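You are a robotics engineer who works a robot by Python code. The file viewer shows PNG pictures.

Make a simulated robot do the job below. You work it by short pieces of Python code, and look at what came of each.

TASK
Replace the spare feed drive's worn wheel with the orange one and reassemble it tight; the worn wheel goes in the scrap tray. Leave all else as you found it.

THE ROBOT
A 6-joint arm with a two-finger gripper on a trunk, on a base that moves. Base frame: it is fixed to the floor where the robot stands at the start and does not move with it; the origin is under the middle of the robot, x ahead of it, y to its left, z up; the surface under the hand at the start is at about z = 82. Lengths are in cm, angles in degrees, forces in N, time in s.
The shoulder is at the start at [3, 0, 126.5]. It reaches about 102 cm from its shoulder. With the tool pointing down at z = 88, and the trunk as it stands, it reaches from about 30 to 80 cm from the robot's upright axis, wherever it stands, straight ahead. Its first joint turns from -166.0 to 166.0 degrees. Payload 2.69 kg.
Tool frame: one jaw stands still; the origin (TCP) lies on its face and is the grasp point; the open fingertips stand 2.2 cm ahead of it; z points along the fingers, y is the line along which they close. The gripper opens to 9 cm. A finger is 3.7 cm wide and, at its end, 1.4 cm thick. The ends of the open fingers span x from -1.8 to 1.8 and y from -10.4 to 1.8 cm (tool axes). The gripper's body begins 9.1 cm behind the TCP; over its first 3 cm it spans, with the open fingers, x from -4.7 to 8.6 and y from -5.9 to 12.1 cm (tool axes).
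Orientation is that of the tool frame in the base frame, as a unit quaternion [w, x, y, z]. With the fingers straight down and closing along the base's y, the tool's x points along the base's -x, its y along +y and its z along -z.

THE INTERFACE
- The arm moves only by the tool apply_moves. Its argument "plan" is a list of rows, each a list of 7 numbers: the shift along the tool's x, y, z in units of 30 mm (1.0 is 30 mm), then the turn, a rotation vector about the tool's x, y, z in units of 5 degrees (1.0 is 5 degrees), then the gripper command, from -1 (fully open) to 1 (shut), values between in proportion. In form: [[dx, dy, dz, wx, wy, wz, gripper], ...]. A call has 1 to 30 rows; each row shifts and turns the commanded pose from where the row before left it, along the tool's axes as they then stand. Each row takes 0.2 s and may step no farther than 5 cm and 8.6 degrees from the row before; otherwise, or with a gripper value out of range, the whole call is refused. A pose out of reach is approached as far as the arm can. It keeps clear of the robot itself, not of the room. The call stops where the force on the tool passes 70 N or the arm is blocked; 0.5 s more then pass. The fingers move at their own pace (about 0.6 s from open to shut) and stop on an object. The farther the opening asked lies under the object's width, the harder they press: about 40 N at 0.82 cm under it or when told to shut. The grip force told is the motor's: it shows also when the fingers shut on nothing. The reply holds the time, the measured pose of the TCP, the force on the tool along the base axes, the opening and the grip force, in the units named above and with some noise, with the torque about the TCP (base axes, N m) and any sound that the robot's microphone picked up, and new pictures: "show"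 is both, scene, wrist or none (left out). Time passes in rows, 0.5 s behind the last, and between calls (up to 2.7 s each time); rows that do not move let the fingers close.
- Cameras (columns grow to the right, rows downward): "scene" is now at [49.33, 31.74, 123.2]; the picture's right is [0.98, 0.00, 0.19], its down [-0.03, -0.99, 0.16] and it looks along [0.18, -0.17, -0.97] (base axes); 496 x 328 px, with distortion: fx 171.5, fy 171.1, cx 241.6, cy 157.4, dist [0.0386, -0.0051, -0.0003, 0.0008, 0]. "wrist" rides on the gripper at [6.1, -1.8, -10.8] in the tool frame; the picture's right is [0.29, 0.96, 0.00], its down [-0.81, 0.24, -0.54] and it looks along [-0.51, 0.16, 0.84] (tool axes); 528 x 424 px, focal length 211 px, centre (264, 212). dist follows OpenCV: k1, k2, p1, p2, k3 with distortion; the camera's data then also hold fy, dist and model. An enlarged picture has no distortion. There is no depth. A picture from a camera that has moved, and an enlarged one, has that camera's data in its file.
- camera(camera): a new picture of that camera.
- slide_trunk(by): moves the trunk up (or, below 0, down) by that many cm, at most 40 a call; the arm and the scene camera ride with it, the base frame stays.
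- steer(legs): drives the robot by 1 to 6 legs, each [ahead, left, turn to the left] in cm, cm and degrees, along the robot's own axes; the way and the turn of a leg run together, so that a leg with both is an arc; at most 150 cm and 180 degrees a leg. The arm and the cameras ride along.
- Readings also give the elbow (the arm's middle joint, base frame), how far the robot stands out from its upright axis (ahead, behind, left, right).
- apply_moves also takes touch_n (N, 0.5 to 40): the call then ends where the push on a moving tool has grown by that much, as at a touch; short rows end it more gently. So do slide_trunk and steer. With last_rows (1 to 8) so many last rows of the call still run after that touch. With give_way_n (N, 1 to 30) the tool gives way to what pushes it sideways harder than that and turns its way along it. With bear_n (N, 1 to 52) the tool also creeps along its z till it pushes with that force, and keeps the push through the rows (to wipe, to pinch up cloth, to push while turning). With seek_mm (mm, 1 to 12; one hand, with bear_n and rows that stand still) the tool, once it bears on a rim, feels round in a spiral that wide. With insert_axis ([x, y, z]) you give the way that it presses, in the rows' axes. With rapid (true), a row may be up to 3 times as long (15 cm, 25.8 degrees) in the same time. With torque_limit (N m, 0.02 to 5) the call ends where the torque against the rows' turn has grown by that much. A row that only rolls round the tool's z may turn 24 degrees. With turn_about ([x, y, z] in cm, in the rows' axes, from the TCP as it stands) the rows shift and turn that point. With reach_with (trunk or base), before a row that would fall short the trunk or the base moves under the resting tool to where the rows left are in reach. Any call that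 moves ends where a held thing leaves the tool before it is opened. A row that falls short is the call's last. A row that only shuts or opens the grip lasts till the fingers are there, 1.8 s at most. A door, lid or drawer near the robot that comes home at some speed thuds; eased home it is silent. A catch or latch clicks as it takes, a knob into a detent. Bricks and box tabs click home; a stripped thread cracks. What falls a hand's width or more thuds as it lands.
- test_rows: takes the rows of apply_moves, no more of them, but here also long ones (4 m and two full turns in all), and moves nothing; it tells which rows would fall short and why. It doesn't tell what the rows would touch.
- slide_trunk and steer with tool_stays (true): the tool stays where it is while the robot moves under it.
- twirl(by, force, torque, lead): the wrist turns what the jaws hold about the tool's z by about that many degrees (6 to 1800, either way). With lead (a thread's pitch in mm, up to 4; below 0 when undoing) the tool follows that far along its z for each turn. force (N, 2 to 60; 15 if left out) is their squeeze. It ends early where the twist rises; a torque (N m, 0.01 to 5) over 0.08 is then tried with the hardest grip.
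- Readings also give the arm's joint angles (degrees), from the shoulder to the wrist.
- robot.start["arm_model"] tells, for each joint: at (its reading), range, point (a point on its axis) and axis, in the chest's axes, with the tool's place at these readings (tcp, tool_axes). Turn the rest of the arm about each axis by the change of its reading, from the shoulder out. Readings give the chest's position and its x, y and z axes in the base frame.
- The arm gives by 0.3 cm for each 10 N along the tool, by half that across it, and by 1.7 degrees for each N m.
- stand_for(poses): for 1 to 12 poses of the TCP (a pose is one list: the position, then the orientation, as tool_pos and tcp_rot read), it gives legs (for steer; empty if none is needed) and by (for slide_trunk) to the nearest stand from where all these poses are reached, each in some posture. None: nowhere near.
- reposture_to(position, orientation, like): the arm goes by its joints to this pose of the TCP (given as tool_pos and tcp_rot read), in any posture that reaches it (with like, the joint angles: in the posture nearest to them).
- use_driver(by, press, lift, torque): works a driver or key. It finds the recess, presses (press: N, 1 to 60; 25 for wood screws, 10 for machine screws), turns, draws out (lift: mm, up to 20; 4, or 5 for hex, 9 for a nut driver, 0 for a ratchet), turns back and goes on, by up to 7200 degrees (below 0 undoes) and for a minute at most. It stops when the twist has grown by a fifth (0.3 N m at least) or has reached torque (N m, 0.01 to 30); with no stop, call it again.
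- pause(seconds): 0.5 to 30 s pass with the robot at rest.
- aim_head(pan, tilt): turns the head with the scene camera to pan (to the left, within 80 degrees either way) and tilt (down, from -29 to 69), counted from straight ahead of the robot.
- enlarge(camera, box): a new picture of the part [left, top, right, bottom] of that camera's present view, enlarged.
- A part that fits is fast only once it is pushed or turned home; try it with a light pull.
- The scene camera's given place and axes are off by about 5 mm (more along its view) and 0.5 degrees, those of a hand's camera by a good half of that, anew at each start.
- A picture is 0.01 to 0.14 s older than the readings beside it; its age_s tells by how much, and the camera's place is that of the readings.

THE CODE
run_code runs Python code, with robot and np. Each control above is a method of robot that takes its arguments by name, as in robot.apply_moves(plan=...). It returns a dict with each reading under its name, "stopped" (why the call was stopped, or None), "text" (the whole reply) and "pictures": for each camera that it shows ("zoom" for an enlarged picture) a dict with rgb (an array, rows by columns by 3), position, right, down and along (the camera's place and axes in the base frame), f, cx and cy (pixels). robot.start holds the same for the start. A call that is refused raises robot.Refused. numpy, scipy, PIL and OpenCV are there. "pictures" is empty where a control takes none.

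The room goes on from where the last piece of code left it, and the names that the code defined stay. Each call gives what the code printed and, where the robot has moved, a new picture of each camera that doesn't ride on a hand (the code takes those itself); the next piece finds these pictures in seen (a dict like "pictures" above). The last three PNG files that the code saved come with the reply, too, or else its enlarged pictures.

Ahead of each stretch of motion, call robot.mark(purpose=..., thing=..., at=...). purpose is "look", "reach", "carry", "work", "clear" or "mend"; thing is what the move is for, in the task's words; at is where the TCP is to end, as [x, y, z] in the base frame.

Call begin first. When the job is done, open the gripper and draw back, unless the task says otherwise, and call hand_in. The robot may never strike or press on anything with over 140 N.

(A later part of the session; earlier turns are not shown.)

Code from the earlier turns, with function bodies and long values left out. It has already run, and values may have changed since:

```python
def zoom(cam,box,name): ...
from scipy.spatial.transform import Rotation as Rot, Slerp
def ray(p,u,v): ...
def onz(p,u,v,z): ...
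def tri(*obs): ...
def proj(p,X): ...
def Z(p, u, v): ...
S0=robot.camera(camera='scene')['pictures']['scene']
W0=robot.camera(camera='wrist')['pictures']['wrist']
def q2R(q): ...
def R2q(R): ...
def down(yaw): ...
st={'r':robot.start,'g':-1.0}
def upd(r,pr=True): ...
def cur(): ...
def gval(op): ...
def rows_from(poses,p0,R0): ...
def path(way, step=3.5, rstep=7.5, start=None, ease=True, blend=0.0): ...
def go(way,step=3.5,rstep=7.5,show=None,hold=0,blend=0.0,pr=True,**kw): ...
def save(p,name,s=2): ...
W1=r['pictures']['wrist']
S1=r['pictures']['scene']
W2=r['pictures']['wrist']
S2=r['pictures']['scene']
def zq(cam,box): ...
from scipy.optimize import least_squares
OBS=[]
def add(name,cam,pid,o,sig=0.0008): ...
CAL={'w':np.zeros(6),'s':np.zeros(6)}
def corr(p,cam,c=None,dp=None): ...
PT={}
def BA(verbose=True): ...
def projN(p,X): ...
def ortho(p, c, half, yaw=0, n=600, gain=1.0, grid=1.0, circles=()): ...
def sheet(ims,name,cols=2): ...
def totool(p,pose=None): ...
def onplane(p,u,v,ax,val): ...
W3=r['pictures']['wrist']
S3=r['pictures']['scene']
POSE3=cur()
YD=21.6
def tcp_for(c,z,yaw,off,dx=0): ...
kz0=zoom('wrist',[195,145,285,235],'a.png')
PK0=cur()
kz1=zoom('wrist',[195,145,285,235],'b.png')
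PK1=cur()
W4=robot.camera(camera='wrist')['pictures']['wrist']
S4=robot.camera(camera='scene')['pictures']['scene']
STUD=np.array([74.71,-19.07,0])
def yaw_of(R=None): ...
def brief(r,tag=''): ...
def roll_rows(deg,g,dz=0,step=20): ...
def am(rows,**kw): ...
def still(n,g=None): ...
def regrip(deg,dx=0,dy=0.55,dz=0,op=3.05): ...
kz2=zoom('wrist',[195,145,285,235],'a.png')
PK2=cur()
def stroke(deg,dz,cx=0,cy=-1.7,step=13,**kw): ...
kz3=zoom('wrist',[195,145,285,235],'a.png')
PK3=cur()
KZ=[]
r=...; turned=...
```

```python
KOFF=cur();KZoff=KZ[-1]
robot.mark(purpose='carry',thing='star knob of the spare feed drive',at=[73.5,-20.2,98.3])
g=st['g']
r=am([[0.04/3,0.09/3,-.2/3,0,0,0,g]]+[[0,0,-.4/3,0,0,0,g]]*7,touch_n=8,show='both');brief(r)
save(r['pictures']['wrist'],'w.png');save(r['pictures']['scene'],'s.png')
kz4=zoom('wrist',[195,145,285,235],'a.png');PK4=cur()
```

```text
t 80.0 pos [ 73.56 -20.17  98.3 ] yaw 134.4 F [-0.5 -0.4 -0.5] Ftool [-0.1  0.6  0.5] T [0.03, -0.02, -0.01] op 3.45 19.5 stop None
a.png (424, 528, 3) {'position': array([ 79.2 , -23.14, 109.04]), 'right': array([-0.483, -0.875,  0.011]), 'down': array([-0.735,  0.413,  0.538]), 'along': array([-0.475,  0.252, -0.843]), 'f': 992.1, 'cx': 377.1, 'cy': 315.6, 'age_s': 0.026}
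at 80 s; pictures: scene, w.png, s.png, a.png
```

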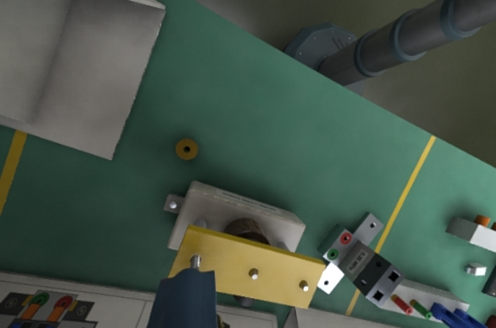

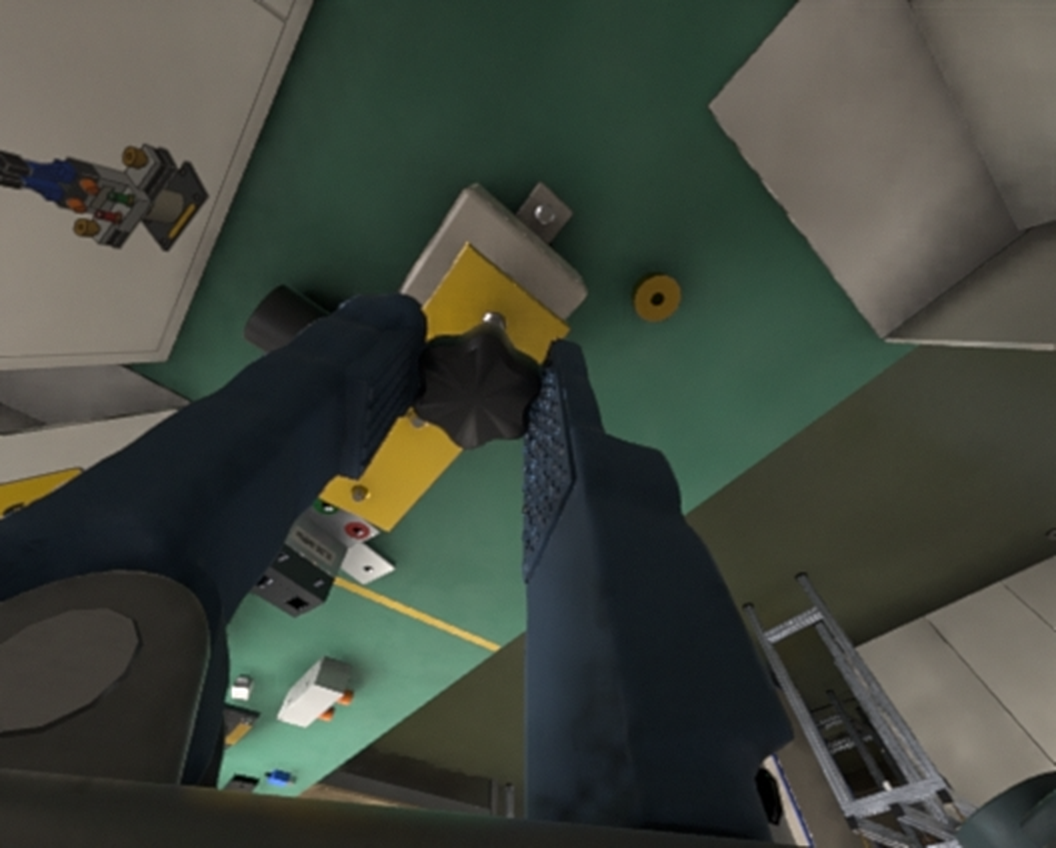

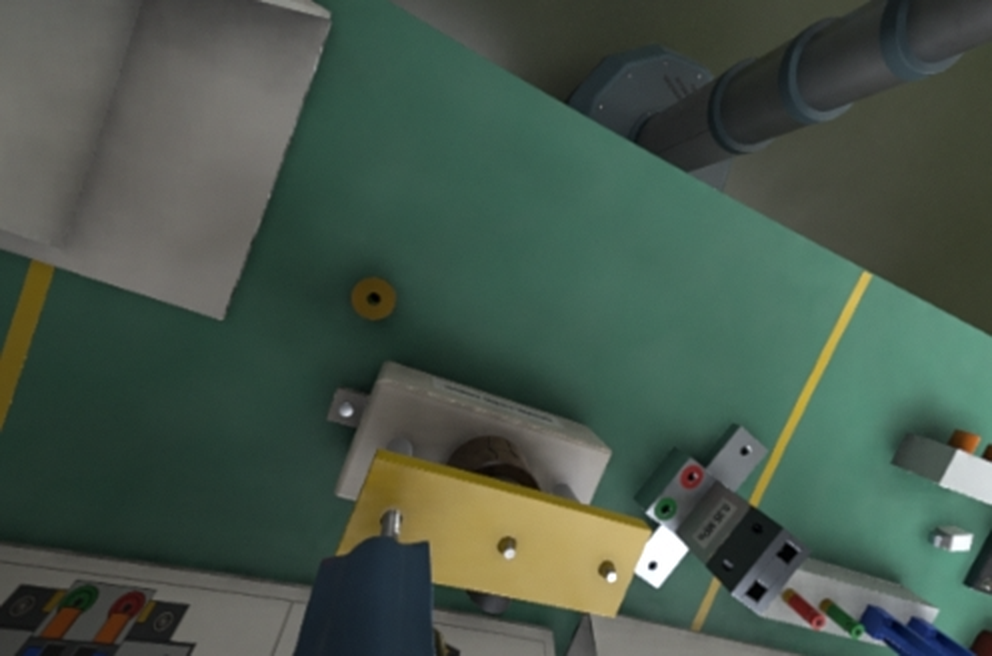

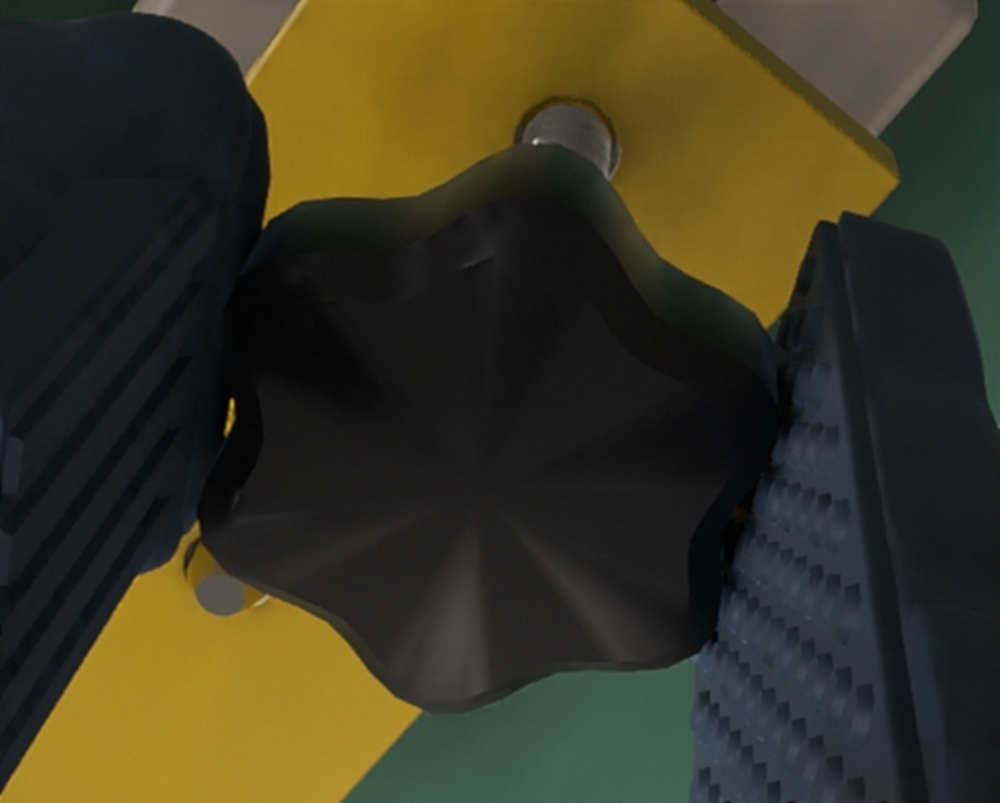

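```python
def Mx(p): return np.c_[p['right'],p['down'],p['along']]
for w,s in[(W0,S0),(W1,S1),(W2,S2),(W3,S3),(W4,S4)]:
    print(Mx(w).T@(s['position']-w['position']),Rot.from_matrix(Mx(w).T@Mx(s)).as_rotvec(degrees=True))
LOG=[(kz0,PK0),(kz1,PK1),(kz2,PK2),(kz3,PK3),(kz4,PK4),(W3,POSE3),(W0,(np.array(robot.start['tool_pos']),q2R(robot.start['tcp_rot'])))]+KZ
for p,pose in LOG:
    q=totool(p,pose);print(q['position'],Rot.from_matrix(Mx(q)).as_rotvec(degrees=True))
s5=zq('scene',[165,215,335,325]);W5=r['pictures']['wrist'];S5=r['pictures']['scene']
EX=np.array([np.cos(np.radians(YD)),np.sin(np.radians(YD)),0]);EY=np.array([-EX[1],EX[0],0])
def DF(x,y,z=0): return x*EX+y*EY+[0,0,z]
YW=YD+90;RW=down(YW)
KP=DF(48.5,-26)
robot.mark(purpose='carry',thing='star knob of the spare feed drive',at=tcp_for(KP,85.1,YW,1.7).round(1).tolist())
r=go([(tcp_for(KP,97,YW,1.7),RW,None),(tcp_for(KP,86.2,YW,1.7),RW,None)],step=3,blend=1.5,pr=False);brief(r)
r=am([[0,0,.15/3,0,0,0,st['g']]]*14,touch_n=2.5,show='wrist');brief(r)
save(r['pictures']['wrist'],'w.png');LOG.append((r['pictures']['wrist'],cur()));print(r['pictures']['wrist']['position'])
```

```text
[8.832 7.342 9.072] [  5.761 -31.101 101.827]
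[8.949 7.149 9.033] [  5.678 -30.994 101.889]
[8.923 7.238 9.071] [  5.709 -31.031 101.881]
[8.977 7.241 9.019] [  5.741 -31.032 101.822]
[8.946 7.362 9.119] [  5.654 -31.074 101.96 ]
[  6.072  -1.834 -10.656] [-27.714 -20.865  71.26 ]
[  6.137  -1.892 -10.471] [-27.856 -20.671  71.159]
[  6.033  -1.772 -10.614] [-27.767 -20.615  71.169]
[  6.103  -1.763 -10.542] [-27.979 -20.687  71.181]
[  6.097  -1.829 -10.745] [-27.859 -20.822  71.155]
[  6.088  -1.825 -10.496] [-27.784 -20.58   71.272]
[  6.218  -1.683 -10.524] [-27.983 -20.678  71.095]
[  6.227  -1.874 -10.65 ] [-27.945 -20.838  71.12 ]
[  6.197  -1.988 -10.718] [-27.918 -20.52   71.293]
[  6.273  -1.942 -10.722] [-27.812 -20.771  71.015]
[  6.06   -1.836 -10.517] [-27.906 -20.676  71.279]
[  6.215  -1.87  -10.569] [-27.755 -20.73   71.162]
[  6.063  -1.731 -10.652] [-27.923 -20.63   71.031]
 t 83.7 pos [53.28 -6.84 86.27] yaw 111.4 F [-0.5  0.2 -0.1] Ftool [-0.4  0.4  0.1] T [0.05, -0.02, 0.01] op 3.45 19.5 stop None
 t 86.6 pos [53.14 -6.8  84.78] yaw 111.4 F [0.6 0.4 1.1] Ftool [-0.2 -0.7 -1.1] T [0.01, -0.06, -0.01] op 3.45 19.5 stop stopped in row 12: the force on the tool changed by as much as was asked; the commanded pose now lies on the row's line, as far along as the tool got
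[ 57.12 -11.69  95.36]
at 87 s; pictures: scene, w.png
```

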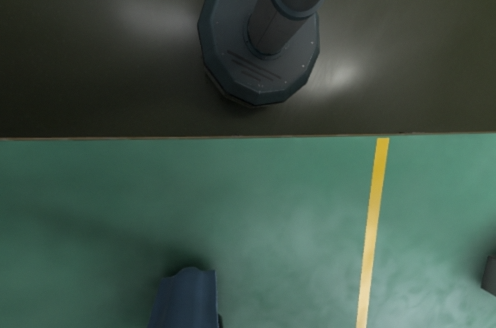

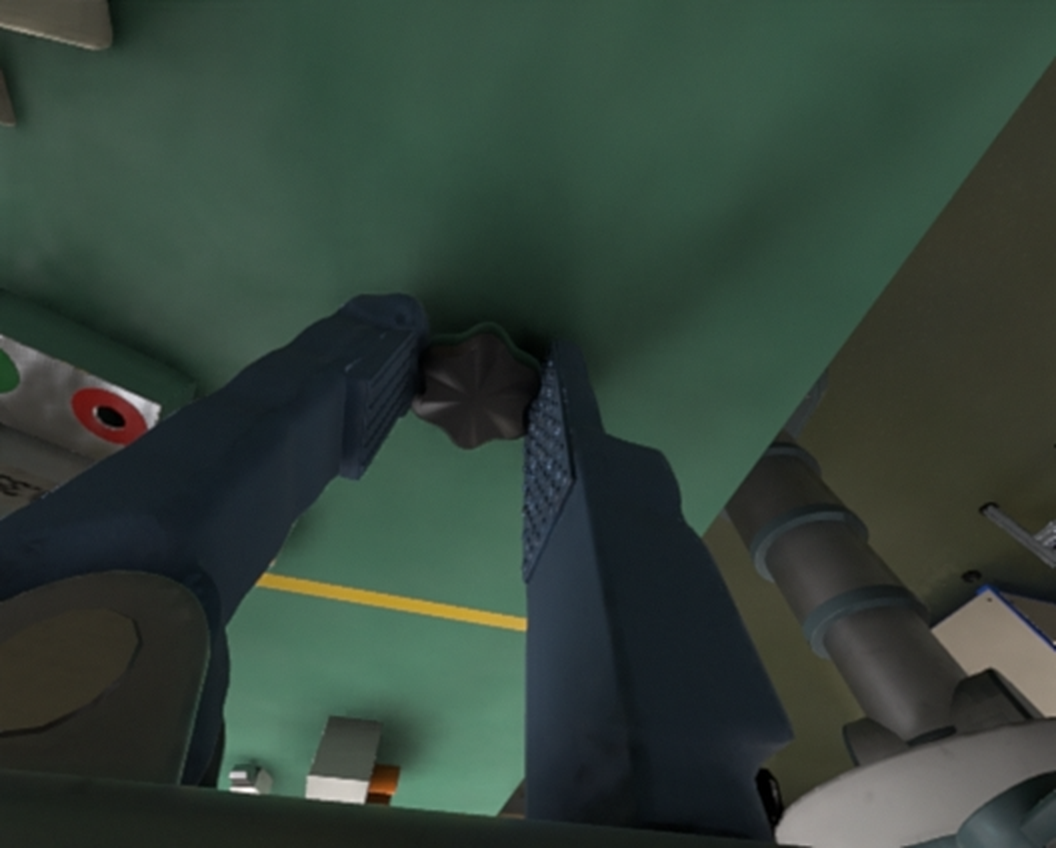

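```python
HEw=(np.mean([totool(p,q)['position'] for p,q in LOG],0),Rot.from_matrix([Mx(totool(p,q)) for p,q in LOG]).mean())
prs=[(W0,S0),(W1,S1),(W2,S2),(W3,S3),(W4,S4),(W5,S5)]
tws=np.mean([Mx(w).T@(s['position']-w['position']) for w,s in prs],0);Rws=Rot.from_matrix([Mx(w).T@Mx(s) for w,s in prs]).mean()
HEs=(HEw[0]+HEw[1].apply(tws),HEw[1]*Rws);HE={'w':HEw,'s':HEs}
print(HEw[0],HEs[0])
def pose_from(p,c):
    R=Rot.from_matrix(Mx(p))*HE[c][1].inv();return p['position']-R.apply(HE[c][0]),R
def fuse(w,s,tp=None):
    L=[pose_from(w,'w'),pose_from(s,'s')]+([tp] if tp else [])
    return np.mean([l[0] for l in L],0),Rot.concatenate([l[1] for l in L]).mean()
def snap():
    w=robot.camera(camera='wrist')['pictures']['wrist'];s=robot.camera(camera='scene')['pictures']['scene']
    return w,s,fuse(w,s,cur())
w,s,KPARK=snap();print(KPARK[0],yaw_of(KPARK[1]),pose_from(w,'w')[0],pose_from(s,'s')[0])
kz5=zq('wrist',[195,145,285,235])
st['cmd']=KPARK
def advance(pose,rows,ta=None):
    t,R=pose;ta=np.zeros(3) if ta is None else np.array(ta,float)
    for r_ in rows:
        c=t+R.apply(ta)+R.apply(np.array(r_[:3])*3);R=R*Rot.from_rotvec(np.array(r_[3:6])*5,degrees=True);t=c-R.apply(ta)
    return t,R
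def am(rows,**kw):
    r=robot.apply_moves(plan=rows,**kw);st['g']=rows[-1][6];upd(r,False)
    w,s,f=snap();st['w'],st['s'],st['f']=w,s,f
    c0=st['cmd'];c=advance(c0,rows,kw.get('turn_about'))
    F=np.array(r.get('mean force',r['wrist_force']))
    if any(k in kw for k in('bear_n','give_way_n')): c=f
    elif r['stopped']:
        d=c[0]-c0[0]
        if np.linalg.norm(d)>1e-6 and (c0[1].inv()*c[1]).magnitude()<.02:
            d/=np.linalg.norm(d);c=(c0[0]+d*((f[0]-c0[0])@d),c[1])
        else: c=f
    elif np.linalg.norm(F)<2.0:
        k=.3;c=(c[0]+k*(f[0]-c[0]),c[1]*Rot.from_rotvec(k*(c[1].inv()*f[1]).as_rotvec()))
    st['cmd']=c
    return r
def brief(r,tag=''):
    t,R=st['f'];F=np.array(r.get('mean force',r['wrist_force']))
    print(tag,'t',r['t'],'pos',t.round(2),'cmd',st['cmd'][0].round(2),'yaw %.1f'%yaw_of(R),'tilt',np.degrees(R.apply([0,0,1])[:2]).round(1),'Ftool',R.inv().apply(F).round(1),'Ttool',R.inv().apply(r['wrist_torque']).round(2),'op',r['opening'],r['finger_force'],'stop',r['stopped'],*[l for l in r['text'].split('\n') if l.split(':')[0] not in KEYS])
KEYS={'t','tool_pos','tcp_rot','wrist_force','mean force','wrist_torque','opening','finger_force','joint angles','elbow',"joints allow a turn about the tool's z of",'trunk travel left (down, up)','robot x, y, heading','stands out','chest position','chest axes','head pan, tilt'}
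def go(way,step=3.5,rstep=7.5,hold=0,blend=0.0,pre=(),post=(),**kw):
    pre=list(pre);s0=advance(st['cmd'],pre);g0=st['g']
    if pre: st['g']=pre[-1][6]
    rows=pre+path(way,step,rstep,start=s0,blend=blend)+list(post);st['g']=g0
    rows+=[[0,0,0,0,0,0,rows[-1][6]]]*hold
    for i in range(0,len(rows),30):
        r=am(rows[i:i+30],**kw)
        if r['stopped']: break
    brief(r);return r
def row(dx=0,dy=0,dz=0,op=None): return [dx/3,dy/3,dz/3,0,0,0,st['g'] if op is None else gval(op)]
SH=np.array([72.575,-13.6,0]);PIN=np.array([70.44,-8.18,0])
robot.mark(purpose='clear',thing='star knob of the spare feed drive',at=tcp_for(KP,88,YW,2.2).round(1).tolist())
r=am([row(op=3.9),row(op=4.3),row(dy=.4,op=4.8),row(dz=-1,op=4.8),row(dz=-2,op=4.8)]);brief(r)
kp1=zq('wrist',[195,110,305,220]);KP1=st['f']
p=tcp_for(SH,97.5,YW,3.1)
robot.mark(purpose='reach',thing='yellow plate of the spare feed drive',at=p.round(1).tolist())
r=go([(tcp_for(KP,98,YW,2.1),RW,5.5),(p,RW,6.4)],step=3.2,blend=1.5)
save(st['w'],'w.png');save(kp1,'k.png')
W6,S6,P6=st['w'],st['s'],st['f']
a6=zoom('wrist',[150,50,340,240],'a.png')
```

```text
[  6.128  -1.842 -10.603] [-1.821  9.869 -6.841]
[53.119 -6.776 84.761] 111.49945075417587 [53.18  -6.678 84.742] [53.036 -6.85  84.762]
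 t 89.4 pos [52.63 -7.08 87.75] cmd [52.71 -6.97 87.76] yaw 111.5 tilt [-0.1  0. ] Ftool [-0.1  0.2  0.6] Ttool [0.01 0.01 0.01] op 4.77 0.1 stop None
 t 92.2 pos [ 69.73 -14.86  97.47] cmd [ 69.71 -14.78  97.49] yaw 111.6 tilt [0.1 0. ] Ftool [ 0.9 -1.1  0.1] Ttool [-0.01 -0.04 -0.01] op 6.23 0.0 stop None
a.png (424, 528, 3) {'position': array([ 73.7 , -19.83, 108.09]), 'right': array([-0.785, -0.619, -0.001]), 'down': array([-0.523,  0.663,  0.536]), 'along': array([-0.331,  0.421, -0.844]), 'f': 469.9, 'cx': 306.4, 'cy': 361.5, 'age_s': 0.031}
at 92 s; pictures: scene, w.png, k.png, a.png
```

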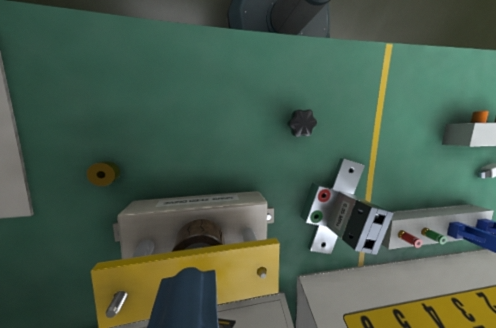

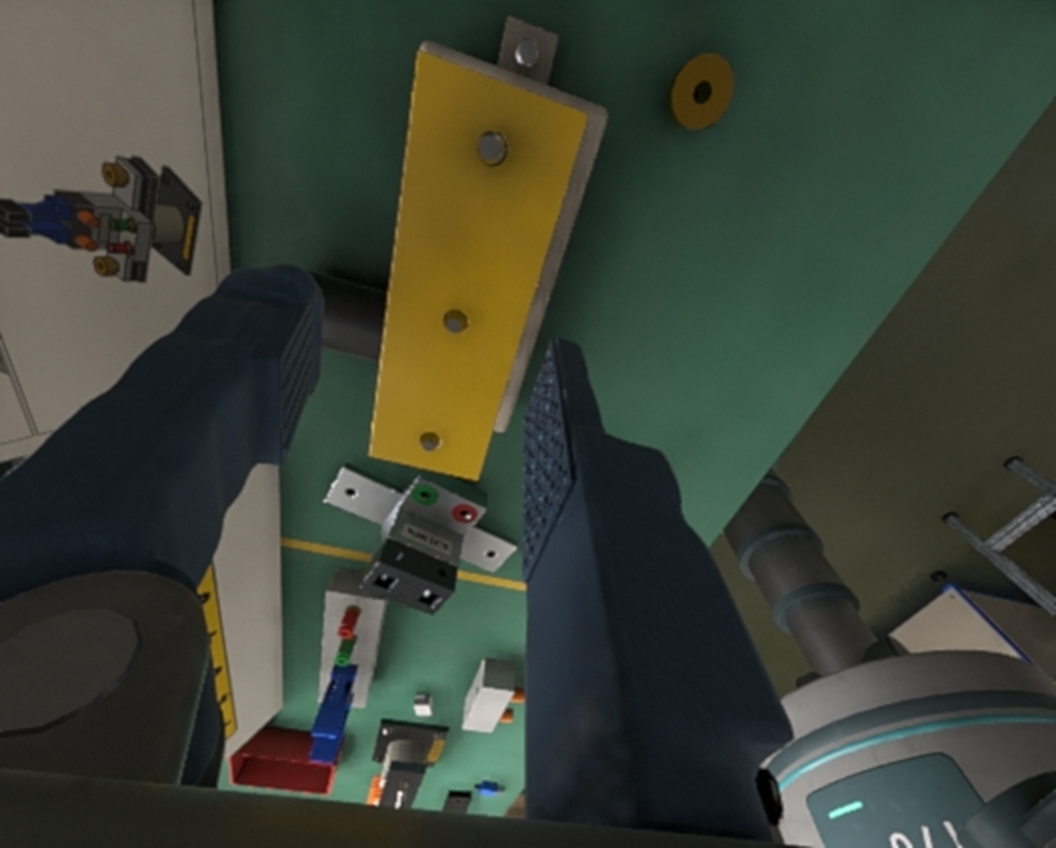

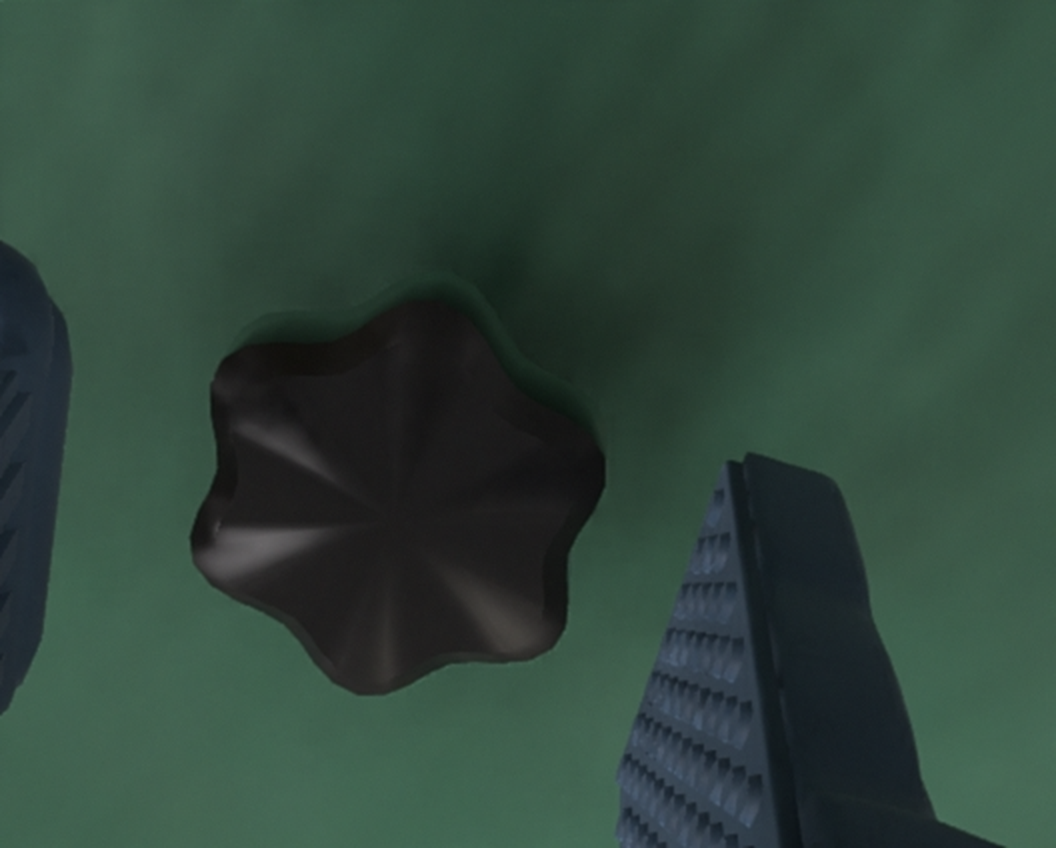

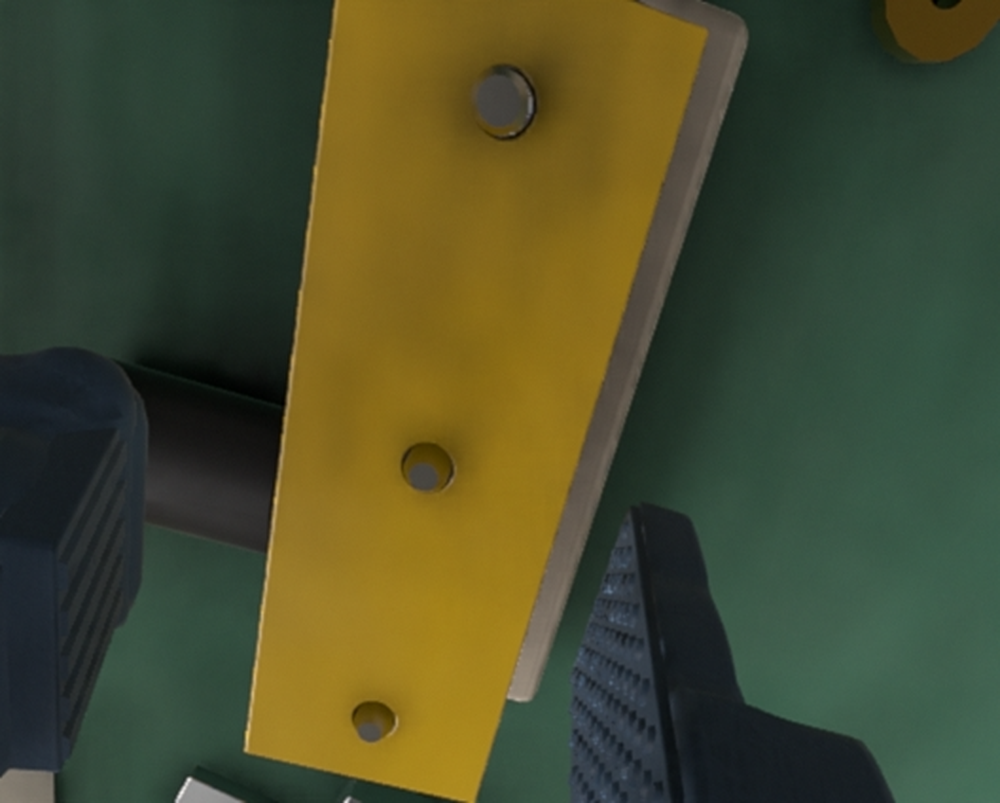

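```python
def fix(p,c,pose):
    q=dict(p);t,R=pose;q['position']=t+R.apply(HE[c][0]);q['right'],q['down'],q['along']=(R*HE[c][1]).as_matrix().T;return q
POS={0:fuse(W0,S0,(np.array(robot.start['tool_pos']),q2R(robot.start['tcp_rot']))),
 1:fuse(W1,S1,(np.array([62.03,-10.0,112.1]),q2R([0.0,-0.131,0.991,-0.001]))),
 2:fuse(W2,S2,(np.array([48.12,-26.92,117.87]),q2R([0.254,0.317,0.913,-0.047]))),3:fuse(W3,S3,POSE3),4:fuse(W4,S4,PK1),6:P6}
add('pin','w',6,Z(a6,370,730));add('shaft','w',6,Z(a6,423,476.5));add('pc2','w',6,Z(a6,244,752));add('pc3','w',6,Z(a6,708,29));add('stud','w',6,Z(a6,498,102));add('pc1','w',6,Z(a6,475,803),.002)
add('nut','w',6,(W6,703/2,91/2),.002);add('pc4','w',6,(W6,419/2,51/2),.002);add('hole','w',6,(W6,491/2,553/2),.003);add('lugR','w',6,(W6,526/2,52/2),.002)
b6=zoom('scene',[75,155,305,328],'b.png')
print(tri(Z(corr(fix(a6,'w',P6),'w'),498,102),(corr(fix(S6,'s',P6),'s'),111,311)))
```

```text
b.png (324, 496, 3) {'position': array([ 59.82, -16.82, 104.3 ]), 'right': array([-0.361,  0.913,  0.188]), 'down': array([0.928, 0.334, 0.164]), 'along': array([ 0.087,  0.234, -0.968]), 'f': 331.1, 'cx': 343.5, 'cy': 4.5, 'age_s': 0.018}
(array([ 74.75, -18.98,  92.98]), [0.05, 0.05])
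at 92 s; pictures: b.png
```

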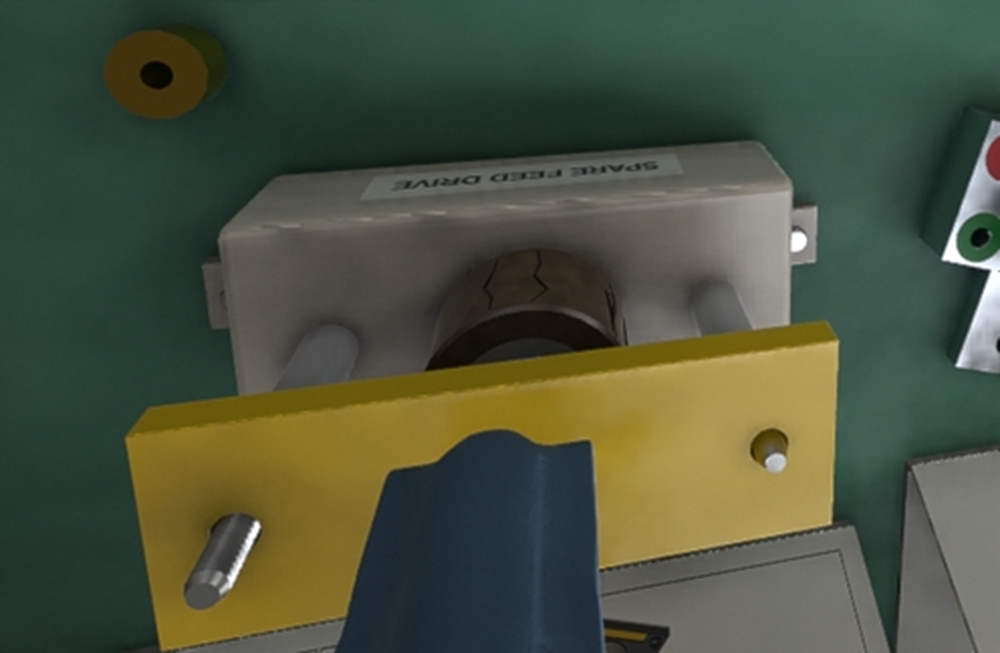

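```python
add('stud','s',6,Z(b6,200,596));add('pin','s',6,Z(b6,775,463));add('pc3','s',6,Z(b6,125,438));add('pc1','s',6,Z(b6,839,341));add('nut','s',6,Z(b6,156,74));add('lugc1','s',6,Z(b6,817,207));add('lugc2','s',6,Z(b6,816,262));add('pc2','s',6,Z(b6,832,524),.0015)
OBS[:]=[(o[0],o[1],o[2],fix(o[3],o[1],POS[o[2]]),*o[4:]) for o in OBS]
FS={'w':0.,'s':0.}
def BA(verbose=True,fsd=.004,pt=.06,pr=.0015):
    names=sorted({o[0] for o in OBS if sum(x[0]==o[0] for x in OBS)>1});pids=sorted({o[2] for o in OBS})
    ob=[o for o in OBS if o[0] in names]
    X0=[tri(*[(o[3],o[4],o[5]) for o in ob if o[0]==n])[0] for n in names]
    Ms=np.array([Mx(o[3]) for o in ob]);Ps=np.array([o[3]['position'] for o in ob])
    dl=np.array([np.linalg.solve(M,ray(o[3],o[4],o[5])[1]) for M,o in zip(Ms,ob)])
    ci=np.array([o[1]=='s' for o in ob],int);pi=np.array([pids.index(o[2]) for o in ob]);ni=np.array([names.index(o[0]) for o in ob]);sg=np.array([o[6] for o in ob])
    def unpack(x): return x[:14].reshape(2,7),x[14:14+6*len(pids)].reshape(-1,6),x[14+6*len(pids):].reshape(-1,3)
    def f(x,full=False):
        C,D,X=unpack(x)
        o=Ps+np.einsum('nij,nj->ni',Ms,C[ci,:3])+D[pi,:3]
        dd=dl.copy();dd[:,2]*=1+C[ci,6]
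        d=Rot.from_rotvec(D[pi,3:]).apply(np.einsum('nij,nj->ni',Ms,Rot.from_rotvec(C[ci,3:6]).apply(dd)))
        d/=np.linalg.norm(d,axis=1)[:,None]
        v=X[ni]-o;v/=np.linalg.norm(v,axis=1)[:,None]
        e=(v-d)/sg[:,None]
        if full: return np.linalg.norm(e,axis=1)
        return np.r_[e.ravel(),C[0,:3]/.25,C[0,3:6]/.005,C[1,:3]/[.45,.45,.9],C[1,3:6]/.009,C[:,6]/fsd,D[:,:3].ravel()/pt,D[:,3:].ravel()/pr]
    s=least_squares(f,np.r_[np.zeros(14+6*len(pids)),np.ravel(X0)],loss='soft_l1',f_scale=2,x_scale='jac')
    C,D,X=unpack(s.x);CAL['w'],CAL['s']=C[:,:6];FS['w'],FS['s']=C[:,6]
    sd=np.sqrt(np.diag(np.linalg.inv(s.jac.T@s.jac)));Cs,Ds,Xs=unpack(sd)
    for n,x,xs in zip(names,X,Xs):
        PT[n]=x
        if verbose: print(n,x,xs)
    print('cal t',C[:,:3],'deg',np.degrees(C[:,3:6]),'f%',C[:,6]*100,'sd',Cs[:,:3],np.degrees(Cs[:,3:6]),Cs[:,6]*100)
    e=f(s.x,True);print('cost',s.cost,'rms',np.sqrt((e**2).mean()),[(o[0],o[1],o[2],round(float(k),1)) for o,k in zip(ob,e) if k>2.5])
    print(np.c_[D[:,:3],np.degrees(D[:,3:])])
    return dict(zip(pids,D))
DP=BA(False,fsd=1e-5)
DP=BA(fsd=.01)
```

```text
cal t [[-0.386  0.048  0.307]
 [ 0.037  0.116 -1.219]] deg [[-0.195  0.361  0.447]
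 [-0.134  0.004  0.391]] f% [-0.  0.] sd [[0.043 0.112 0.154]
 [0.069 0.054 0.177]] [[0.067 0.086 0.111]
 [0.076 0.065 0.125]] [0.001 0.001]
cost 185.2439815329716 rms 1.8593309215229186 [('pin', 's', 1, 3.5), ('shaft', 'w', 1, 3.2), ('knob', 'w', 1, 4.2), ('pc1', 's', 1, 2.9), ('pc3', 's', 2, 4.4), ('basec', 's', 1, 3.7), ('pin', 'w', 3, 2.8), ('pin', 's', 3, 2.5), ('shaft', 'w', 3, 3.8), ('shaft', 's', 3, 4.1), ('pc4', 'w', 3, 3.0), ('nut', 'w', 3, 4.7), ('pbBR', 's', 3, 2.6), ('pc1', 'w', 4, 3.6), ('nut', 's', 4, 4.2), ('pc1', 's', 4, 4.4), ('pin', 'w', 6, 3.0), ('nut', 'w', 6, 2.6), ('pc3', 's', 6, 3.4), ('pc1', 's', 6, 3.3)]
[[ 0.058 -0.005  0.013 -0.015 -0.085  0.05 ]
 [-0.096 -0.058  0.081  0.05  -0.05   0.009]
 [ 0.009 -0.017 -0.009  0.017  0.109  0.015]
 [ 0.028  0.037  0.012  0.07   0.088  0.292]
 [-0.011  0.044 -0.115  0.09   0.004 -0.302]
 [-0.003 -0.002 -0.    -0.048  0.106 -0.139]]
basec [ 76.381 -32.086  82.243] [0.063 0.071 0.205]
hole [58.085  5.472 82.915] [0.063 0.063 0.199]
knob [ 74.69  -19.014  94.545] [0.048 0.043 0.192]
lug [69.025 -4.448 82.824] [0.052 0.049 0.203]
lugR [ 76.11  -22.598  82.854] [0.048 0.047 0.191]
lugc1 [67.578 -3.976 82.485] [0.047 0.049 0.196]
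lugc2 [69.739 -3.164 82.586] [0.048 0.049 0.196]
nut [ 68.975 -26.268  83.828] [0.047 0.049 0.19 ]
pbBR [77.371  4.795 82.856] [0.083 0.065 0.209]
pc1 [67.45  -7.504 91.936] [0.04  0.043 0.188]
pc2 [72.238 -5.619 91.937] [0.042 0.043 0.188]
pc3 [ 72.934 -21.518  91.942] [0.042 0.041 0.187]
pc4 [ 77.749 -19.602  91.926] [0.043 0.042 0.19 ]
pin [70.458 -8.149 92.436] [0.039 0.041 0.188]
shaft [ 72.594 -13.559  92.423] [0.036 0.038 0.187]
stud [ 74.722 -19.003  93.216] [0.042 0.041 0.188]
tape [39.491  3.033 82.142] [0.109 0.109 0.228]
cal t [[-0.389  0.04   0.329]
 [ 0.034  0.117 -1.212]] deg [[-0.211  0.367  0.448]
 [-0.131  0.006  0.391]] f% [-0.109 -0.037] sd [[0.044 0.113 0.162]
 [0.07  0.054 0.183]] [[0.077 0.088 0.111]
 [0.077 0.065 0.125]] [0.243 0.226]
cost 185.11336158405157 rms 1.8594845225034737 [('pin', 's', 1, 3.6), ('shaft', 'w', 1, 3.3), ('knob', 'w', 1, 4.2), ('pc1', 's', 1, 2.9), ('pc3', 's', 2, 4.3), ('basec', 's', 1, 3.7), ('pin', 'w', 3, 2.8), ('pin', 's', 3, 2.6), ('shaft', 'w', 3, 3.7), ('shaft', 's', 3, 4.1), ('pc4', 'w', 3, 3.1), ('nut', 'w', 3, 4.7), ('pbBR', 's', 3, 2.6), ('pc1', 'w', 4, 3.6), ('nut', 's', 4, 4.2), ('pc1', 's', 4, 4.4), ('pin', 'w', 6, 3.0), ('nut', 'w', 6, 2.6), ('pc3', 's', 6, 3.4), ('pc1', 's', 6, 3.3)]
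[[ 0.057 -0.003  0.013 -0.013 -0.081  0.054]
 [-0.093 -0.059  0.077  0.05  -0.049  0.011]
 [ 0.011 -0.018 -0.01   0.015  0.111  0.003]
 [ 0.026  0.037  0.013  0.07   0.082  0.298]
 [-0.012  0.045 -0.114  0.089  0.005 -0.298]
 [-0.002 -0.003  0.001 -0.047  0.11  -0.132]]
at 92 s; pictures: none, as the robot has not moved
```

```python
I0=(np.zeros(3),Rot.identity())
def T(p,c='w'): return corr(fix(p,c,I0),c)
def chk():
    for p,uv in((kz3,(484,478)),(kz4,(481,487))):
        print('knob in tool',[onplane(*Z(T(p),*uv),2,z) for z in(-.3,0,.3)])
    print('cam',T(kz3)['position'])
chk()
OB0=list(OBS)
for du in(-.5,.5):
    OBS[:]=[(*o[:4],o[4]+du,o[5]+du,o[6]) for o in OB0];print('du',du);BA(False,fsd=1e-5);chk()
OBS[:]=OB0
print('loose');BA(False,fsd=1e-5,pt=.2,pr=.006);chk()
OBS[:]=[o for o in OB0 if o[2]<4];print('early');BA(False,fsd=1e-5);chk()
OBS[:]=OB0
```

```text
knob in tool [array([ 0.111, -1.815, -0.3  ]), array([-0.059, -1.805,  0.   ]), array([-0.229, -1.795,  0.3  ])]
knob in tool [array([ 0.045, -1.819, -0.3  ]), array([-0.127, -1.809,  0.   ]), array([-0.3  , -1.799,  0.3  ])]
cam [  5.815  -2.153 -10.347]
du -0.5
cal t [[-0.384  0.046  0.311]
 [ 0.05   0.142 -1.218]] deg [[-0.235  0.396  0.459]
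 [-0.144  0.037  0.398]] f% [-0.  0.] sd [[0.043 0.112 0.154]
 [0.069 0.054 0.178]] [[0.068 0.086 0.112]
 [0.076 0.065 0.126]] [0.001 0.001]
cost 187.0194121578775 rms 1.8659450112674523 [('pin', 's', 1, 3.4), ('shaft', 'w', 1, 3.2), ('knob', 'w', 1, 4.0), ('pc1', 's', 1, 2.8), ('pc3', 's', 2, 4.4), ('basec', 's', 1, 3.9), ('pin', 'w', 3, 2.6), ('shaft', 'w', 3, 3.6), ('shaft', 's', 3, 4.1), ('pc4', 'w', 3, 2.7), ('nut', 'w', 3, 4.7), ('pbBR', 's', 3, 2.8), ('pc1', 'w', 4, 3.6), ('nut', 's', 4, 4.2), ('pc1', 's', 4, 4.4), ('pin', 'w', 6, 2.9), ('pc3', 's', 6, 3.5), ('pc1', 's', 6, 3.6), ('nut', 's', 6, 2.6)]
[[ 0.056 -0.004  0.016 -0.02  -0.078  0.063]
 [-0.087 -0.069  0.075  0.056 -0.041  0.007]
 [ 0.011 -0.011 -0.002  0.012  0.126  0.005]
 [ 0.026  0.038  0.007  0.061  0.09   0.288]
 [-0.011  0.051 -0.122  0.076  0.014 -0.302]
 [-0.006 -0.008  0.001 -0.033  0.126 -0.147]]
knob in tool [array([ 0.103, -1.805, -0.3  ]), array([-0.067, -1.794,  0.   ]), array([-0.237, -1.784,  0.3  ])]
knob in tool [array([ 0.037, -1.808, -0.3  ]), array([-0.135, -1.798,  0.   ]), array([-0.308, -1.788,  0.3  ])]
cam [  5.82   -2.15  -10.365]
du 0.5
cal t [[-0.388  0.05   0.302]
 [ 0.024  0.088 -1.22 ]] deg [[-0.156  0.326  0.437]
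 [-0.125 -0.03   0.384]] f% [-0.  0.] sd [[0.043 0.112 0.153]
 [0.069 0.054 0.177]] [[0.067 0.086 0.111]
 [0.076 0.065 0.124]] [0.001 0.001]
cost 190.7488300006409 rms 1.8913654094597931 [('pin', 's', 1, 3.6), ('shaft', 'w', 1, 3.3), ('knob', 'w', 1, 4.3), ('pc1', 's', 1, 2.9), ('pc3', 's', 2, 4.5), ('basec', 's', 1, 3.5), ('basec', 's', 2, 2.6), ('pin', 'w', 3, 2.9), ('pin', 's', 3, 2.7), ('shaft', 'w', 3, 3.9), ('shaft', 's', 3, 4.1), ('pc4', 'w', 3, 3.4), ('nut', 'w', 3, 4.5), ('shaft', 'w', 4, 2.6), ('pc1', 'w', 4, 3.6), ('nut', 's', 4, 4.2), ('pc1', 's', 4, 4.3), ('pin', 'w', 6, 3.0), ('nut', 'w', 6, 2.9), ('pc3', 's', 6, 3.3), ('pc1', 's', 6, 3.0)]
[[ 0.06  -0.007  0.009 -0.009 -0.093  0.037]
 [-0.106 -0.047  0.088  0.045 -0.059  0.013]
 [ 0.008 -0.023 -0.016  0.021  0.093  0.025]
 [ 0.03   0.036  0.017  0.079  0.086  0.295]
 [-0.011  0.036 -0.108  0.104 -0.007 -0.302]
 [-0.     0.004 -0.001 -0.063  0.086 -0.133]]
knob in tool [array([ 0.111, -1.827, -0.3  ]), array([-0.059, -1.817,  0.   ]), array([-0.229, -1.807,  0.3  ])]
knob in tool [array([ 0.044, -1.831, -0.3  ]), array([-0.128, -1.821,  0.   ]), array([-0.3  , -1.811,  0.3  ])]
cam [  5.821  -2.155 -10.375]
loose
cal t [[-0.335  0.09   0.266]
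 [ 0.115  0.095 -1.292]] deg [[-0.214  0.299  0.601]
 [-0.177 -0.027  0.535]] f% [ 0. -0.] sd [[0.1   0.163 0.213]
 [0.118 0.11  0.241]] [[0.146 0.182 0.226]
 [0.165 0.151 0.238]] [0.001 0.001]
cost 157.02340163245827 rms 1.7200768024671835 [('pin', 's', 1, 2.9), ('shaft', 'w', 1, 3.1), ('knob', 'w', 1, 4.5), ('pc3', 's', 2, 4.5), ('basec', 's', 1, 3.0), ('shaft', 'w', 3, 3.3), ('shaft', 's', 3, 3.2), ('nut', 'w', 3, 3.7), ('pbBR', 's', 3, 2.9), ('pc1', 'w', 4, 3.1), ('nut', 's', 4, 3.5), ('pc1', 's', 4, 4.4), ('pc3', 'w', 6, 2.8), ('nut', 'w', 6, 2.9), ('pc3', 's', 6, 3.2), ('pc1', 's', 6, 2.8)]
[[ 0.142  0.01   0.128  0.231 -0.115 -0.026]
 [-0.158 -0.137  0.12   0.483 -0.05  -0.034]
 [ 0.051 -0.083 -0.016  0.426  0.349 -0.02 ]
 [ 0.007  0.032 -0.008  0.478  0.352  0.185]
 [-0.051  0.106 -0.213  0.593  0.116 -0.401]
 [ 0.007  0.068 -0.025  0.358  0.245 -0.211]]
knob in tool [array([ 0.074, -1.771, -0.3  ]), array([-0.097, -1.762,  0.   ]), array([-0.267, -1.752,  0.3  ])]
knob in tool [array([ 0.007, -1.775, -0.3  ]), array([-0.166, -1.766,  0.   ]), array([-0.338, -1.756,  0.3  ])]
cam [  5.822  -2.1   -10.427]
early
cal t [[-0.098  0.027  0.213]
 [-0.012  0.089 -1.284]] deg [[-0.196  0.168  0.119]
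 [-0.149  0.005  0.251]] f% [0. 0.] sd [[0.104 0.145 0.155]
 [0.125 0.12  0.188]] [[0.12  0.115 0.117]
 [0.108 0.124 0.131]] [0.001 0.001]
cost 71.13288302413258 rms 1.3334175815557956 [('knob', 'w', 1, 3.6), ('pc3', 's', 2, 2.9)]
[[ 0.037 -0.001 -0.016 -0.005  0.006  0.07 ]
 [-0.021 -0.018  0.011  0.059 -0.026 -0.094]
 [-0.011 -0.015  0.041  0.027 -0.013  0.032]
 [-0.003  0.035 -0.035 -0.044  0.052 -0.002]]
knob in tool [array([ 0.195, -1.597, -0.3  ]), array([ 0.025, -1.588,  0.   ]), array([-0.146, -1.579,  0.3  ])]
knob in tool [array([ 0.128, -1.6  , -0.3  ]), array([-0.045, -1.591,  0.   ]), array([-0.217, -1.583,  0.3  ])]
cam [  5.968  -1.896 -10.438]
at 92 s; pictures: none, as the robot has not moved
```

```python
cE={k:v.copy() for k,v in CAL.items()}
DP=BA(False,fsd=1e-5);cA={k:v.copy() for k,v in CAL.items()}
for k in CAL: CAL[k]=.55*cA[k]+.45*cE[k]
chk()
def C(p,c='w',pose=None): return corr(fix(p,c,pose or st['f']),c)
for n in('pin','stud','pc1','pc2','pc3','shaft'):
    print(n,tri(*[(corr(o[3],o[1]),o[4],o[5]) for o in OBS if o[0]==n and o[2]>=4]),tri(*[(corr(o[3],o[1]),o[4],o[5]) for o in OBS if o[0]==n]))
SH=np.array([72.59,-13.58,0]);YD=21.45;YW=YD+90;RW=down(YW)
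robot.mark(purpose='reach',thing='yellow plate of the spare feed drive',at=tcp_for(SH,92.2,YW,2.57).round(1).tolist())
r=go([(tcp_for(SH,92.2,YW,3.0),RW,6.2)],step=1.8,post=[row(dy=-.25,op=5.7),row(dy=-.18,op=5.2),row(op=4.55)],hold=3)
PLG=(st['f'],st['cmd']);pl0=zq('wrist',[150,0,400,300]);pl0s=st['s']
save(st['w'],'w.png')
```

```text
cal t [[-0.386  0.048  0.307]
 [ 0.037  0.116 -1.219]] deg [[-0.195  0.361  0.447]
 [-0.134  0.004  0.391]] f% [-0.  0.] sd [[0.043 0.112 0.154]
 [0.069 0.054 0.177]] [[0.067 0.086 0.111]
 [0.076 0.065 0.125]] [0.001 0.001]
cost 185.2439815329716 rms 1.8593309215229186 [('pin', 's', 1, 3.5), ('shaft', 'w', 1, 3.2), ('knob', 'w', 1, 4.2), ('pc1', 's', 1, 2.9), ('pc3', 's', 2, 4.4), ('basec', 's', 1, 3.7), ('pin', 'w', 3, 2.8), ('pin', 's', 3, 2.5), ('shaft', 'w', 3, 3.8), ('shaft', 's', 3, 4.1), ('pc4', 'w', 3, 3.0), ('nut', 'w', 3, 4.7), ('pbBR', 's', 3, 2.6), ('pc1', 'w', 4, 3.6), ('nut', 's', 4, 4.2), ('pc1', 's', 4, 4.4), ('pin', 'w', 6, 3.0), ('nut', 'w', 6, 2.6), ('pc3', 's', 6, 3.4), ('pc1', 's', 6, 3.3)]
[[ 0.058 -0.005  0.013 -0.015 -0.085  0.05 ]
 [-0.096 -0.058  0.081  0.05  -0.05   0.009]
 [ 0.009 -0.017 -0.009  0.017  0.109  0.015]
 [ 0.028  0.037  0.012  0.07   0.088  0.292]
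 [-0.011  0.044 -0.115  0.09   0.004 -0.302]
 [-0.003 -0.002 -0.    -0.048  0.106 -0.139]]
knob in tool [array([ 0.147, -1.717, -0.3  ]), array([-0.024, -1.708,  0.   ]), array([-0.194, -1.698,  0.3  ])]
knob in tool [array([ 0.08 , -1.721, -0.3  ]), array([-0.092, -1.711,  0.   ]), array([-0.265, -1.702,  0.3  ])]
cam [  5.887  -2.037 -10.401]
pin (array([70.37, -8.27, 92.58]), [0.07, 0.01, 0.08, 0.1]) (array([70.42, -8.12, 92.44]), [0.17, 0.03, 0.14, 0.1, 0.01, 0.04, 0.04, 0.19, 0.05, 0.1, 0.08])
stud (array([ 74.71, -19.02,  93.3 ]), [0.05, 0.05]) (array([ 74.71, -19.02,  93.3 ]), [0.05, 0.05])
pc1 (array([67.35, -7.69, 92.11]), [0.12, 0.06, 0.03, 0.14]) (array([67.38, -7.51, 91.98]), [0.2, 0.02, 0.18, 0.07, 0.09, 0.09, 0.24, 0.06, 0.11, 0.09])
pc2 (array([72.14, -5.71, 92.05]), [0.09, 0.07, 0.08]) (array([72.2 , -5.62, 92.  ]), [0.05, 0.04, 0.12, 0.06, 0.02, 0.05, 0.06, 0.17, 0.05, 0.04])
pc3 (array([ 72.93, -21.52,  92.01]), [0.09, 0.09]) (array([ 72.94, -21.46,  92.  ]), [0.03, 0.07, 0.01, 0.12, 0.07, 0.15, 0.02])
shaft (array([ 72.52, -13.7 ,  92.6 ]), [0.05, 0.04, 0.05]) (array([ 72.56, -13.55,  92.43]), [0.15, 0.02, 0.11, 0.1, 0.07, 0.07, 0.08, 0.15, 0.07, 0.08])
 t 94.6 pos [ 70.16 -14.55  92.16] cmd [ 70.19 -14.53  92.19] yaw 111.5 tilt [-0.  0.] Ftool [-0.2 -0.  -1.5] Ttool [0.   0.1  0.07] op 5.16 23.8 stop None
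at 95 s; pictures: scene, w.png
```

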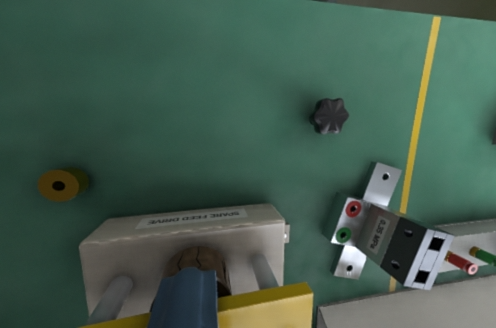

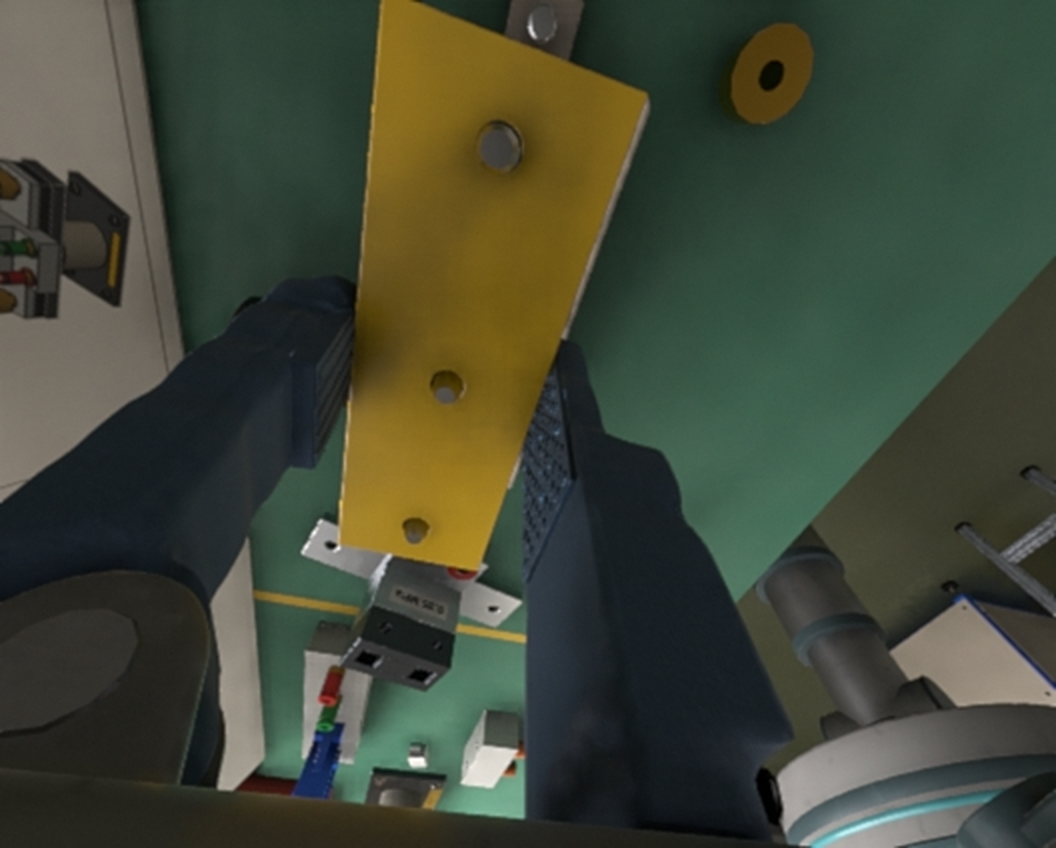

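```python
def zat(p,u,v,xy):
    o,d=ray(p,u,v);t=((np.array(xy[:2])-o[:2])@d[:2])/(d[:2]@d[:2]);return (o+t*d)[2]
q=C(b6,'s',P6);c=onz(*Z(q,839,341),91.95);th1=91.95-zat(*Z(q,828,321),c)
c=onz(*Z(q,125,438),91.95);th2=91.95-zat(*Z(q,150,408),c);print(th1,th2)
up=(91.95-(th1+th2)/2+2.33)-92.18;print(up)
robot.mark(purpose='mend',thing='yellow plate of the spare feed drive',at=[70.2,-14.5,round(92.18+up,1)])
r=am([row(op=5.6),row(dy=.15,op=5.7),row(dz=-up/2,op=5.7),row(dz=-up/2,op=5.7),row(dy=-.15,op=5.4),row(op=4.5)]+still(3,gval(4.5)));brief(r)
PLG=(st['f'],st['cmd']);pl0=zq('wrist',[150,0,400,300]);pl0s=st['s']
save(st['w'],'w.png');zoom('wrist',[130,120,310,264],'a.png');
```

```text
0.7520313879452516 0.8101745989518179
1.3188970065514667
 t 97.3 pos [ 70.15 -14.58  93.66] cmd [ 70.19 -14.53  93.51] yaw 111.6 tilt [0.  0.3] Ftool [-0.6  2.3 -3.8] Ttool [ 0.09  0.02 -0.02] op 4.47 0.0 stop None
a.png (424, 528, 3) {'position': array([ 74.18, -19.55, 104.28]), 'right': array([-0.785, -0.619, -0.004]), 'down': array([-0.523,  0.66 ,  0.54 ]), 'along': array([-0.332,  0.426, -0.842]), 'f': 617.7, 'cx': 393.1, 'cy': 270.7, 'age_s': 0.037}
at 97 s; pictures: scene, w.png, a.png
```

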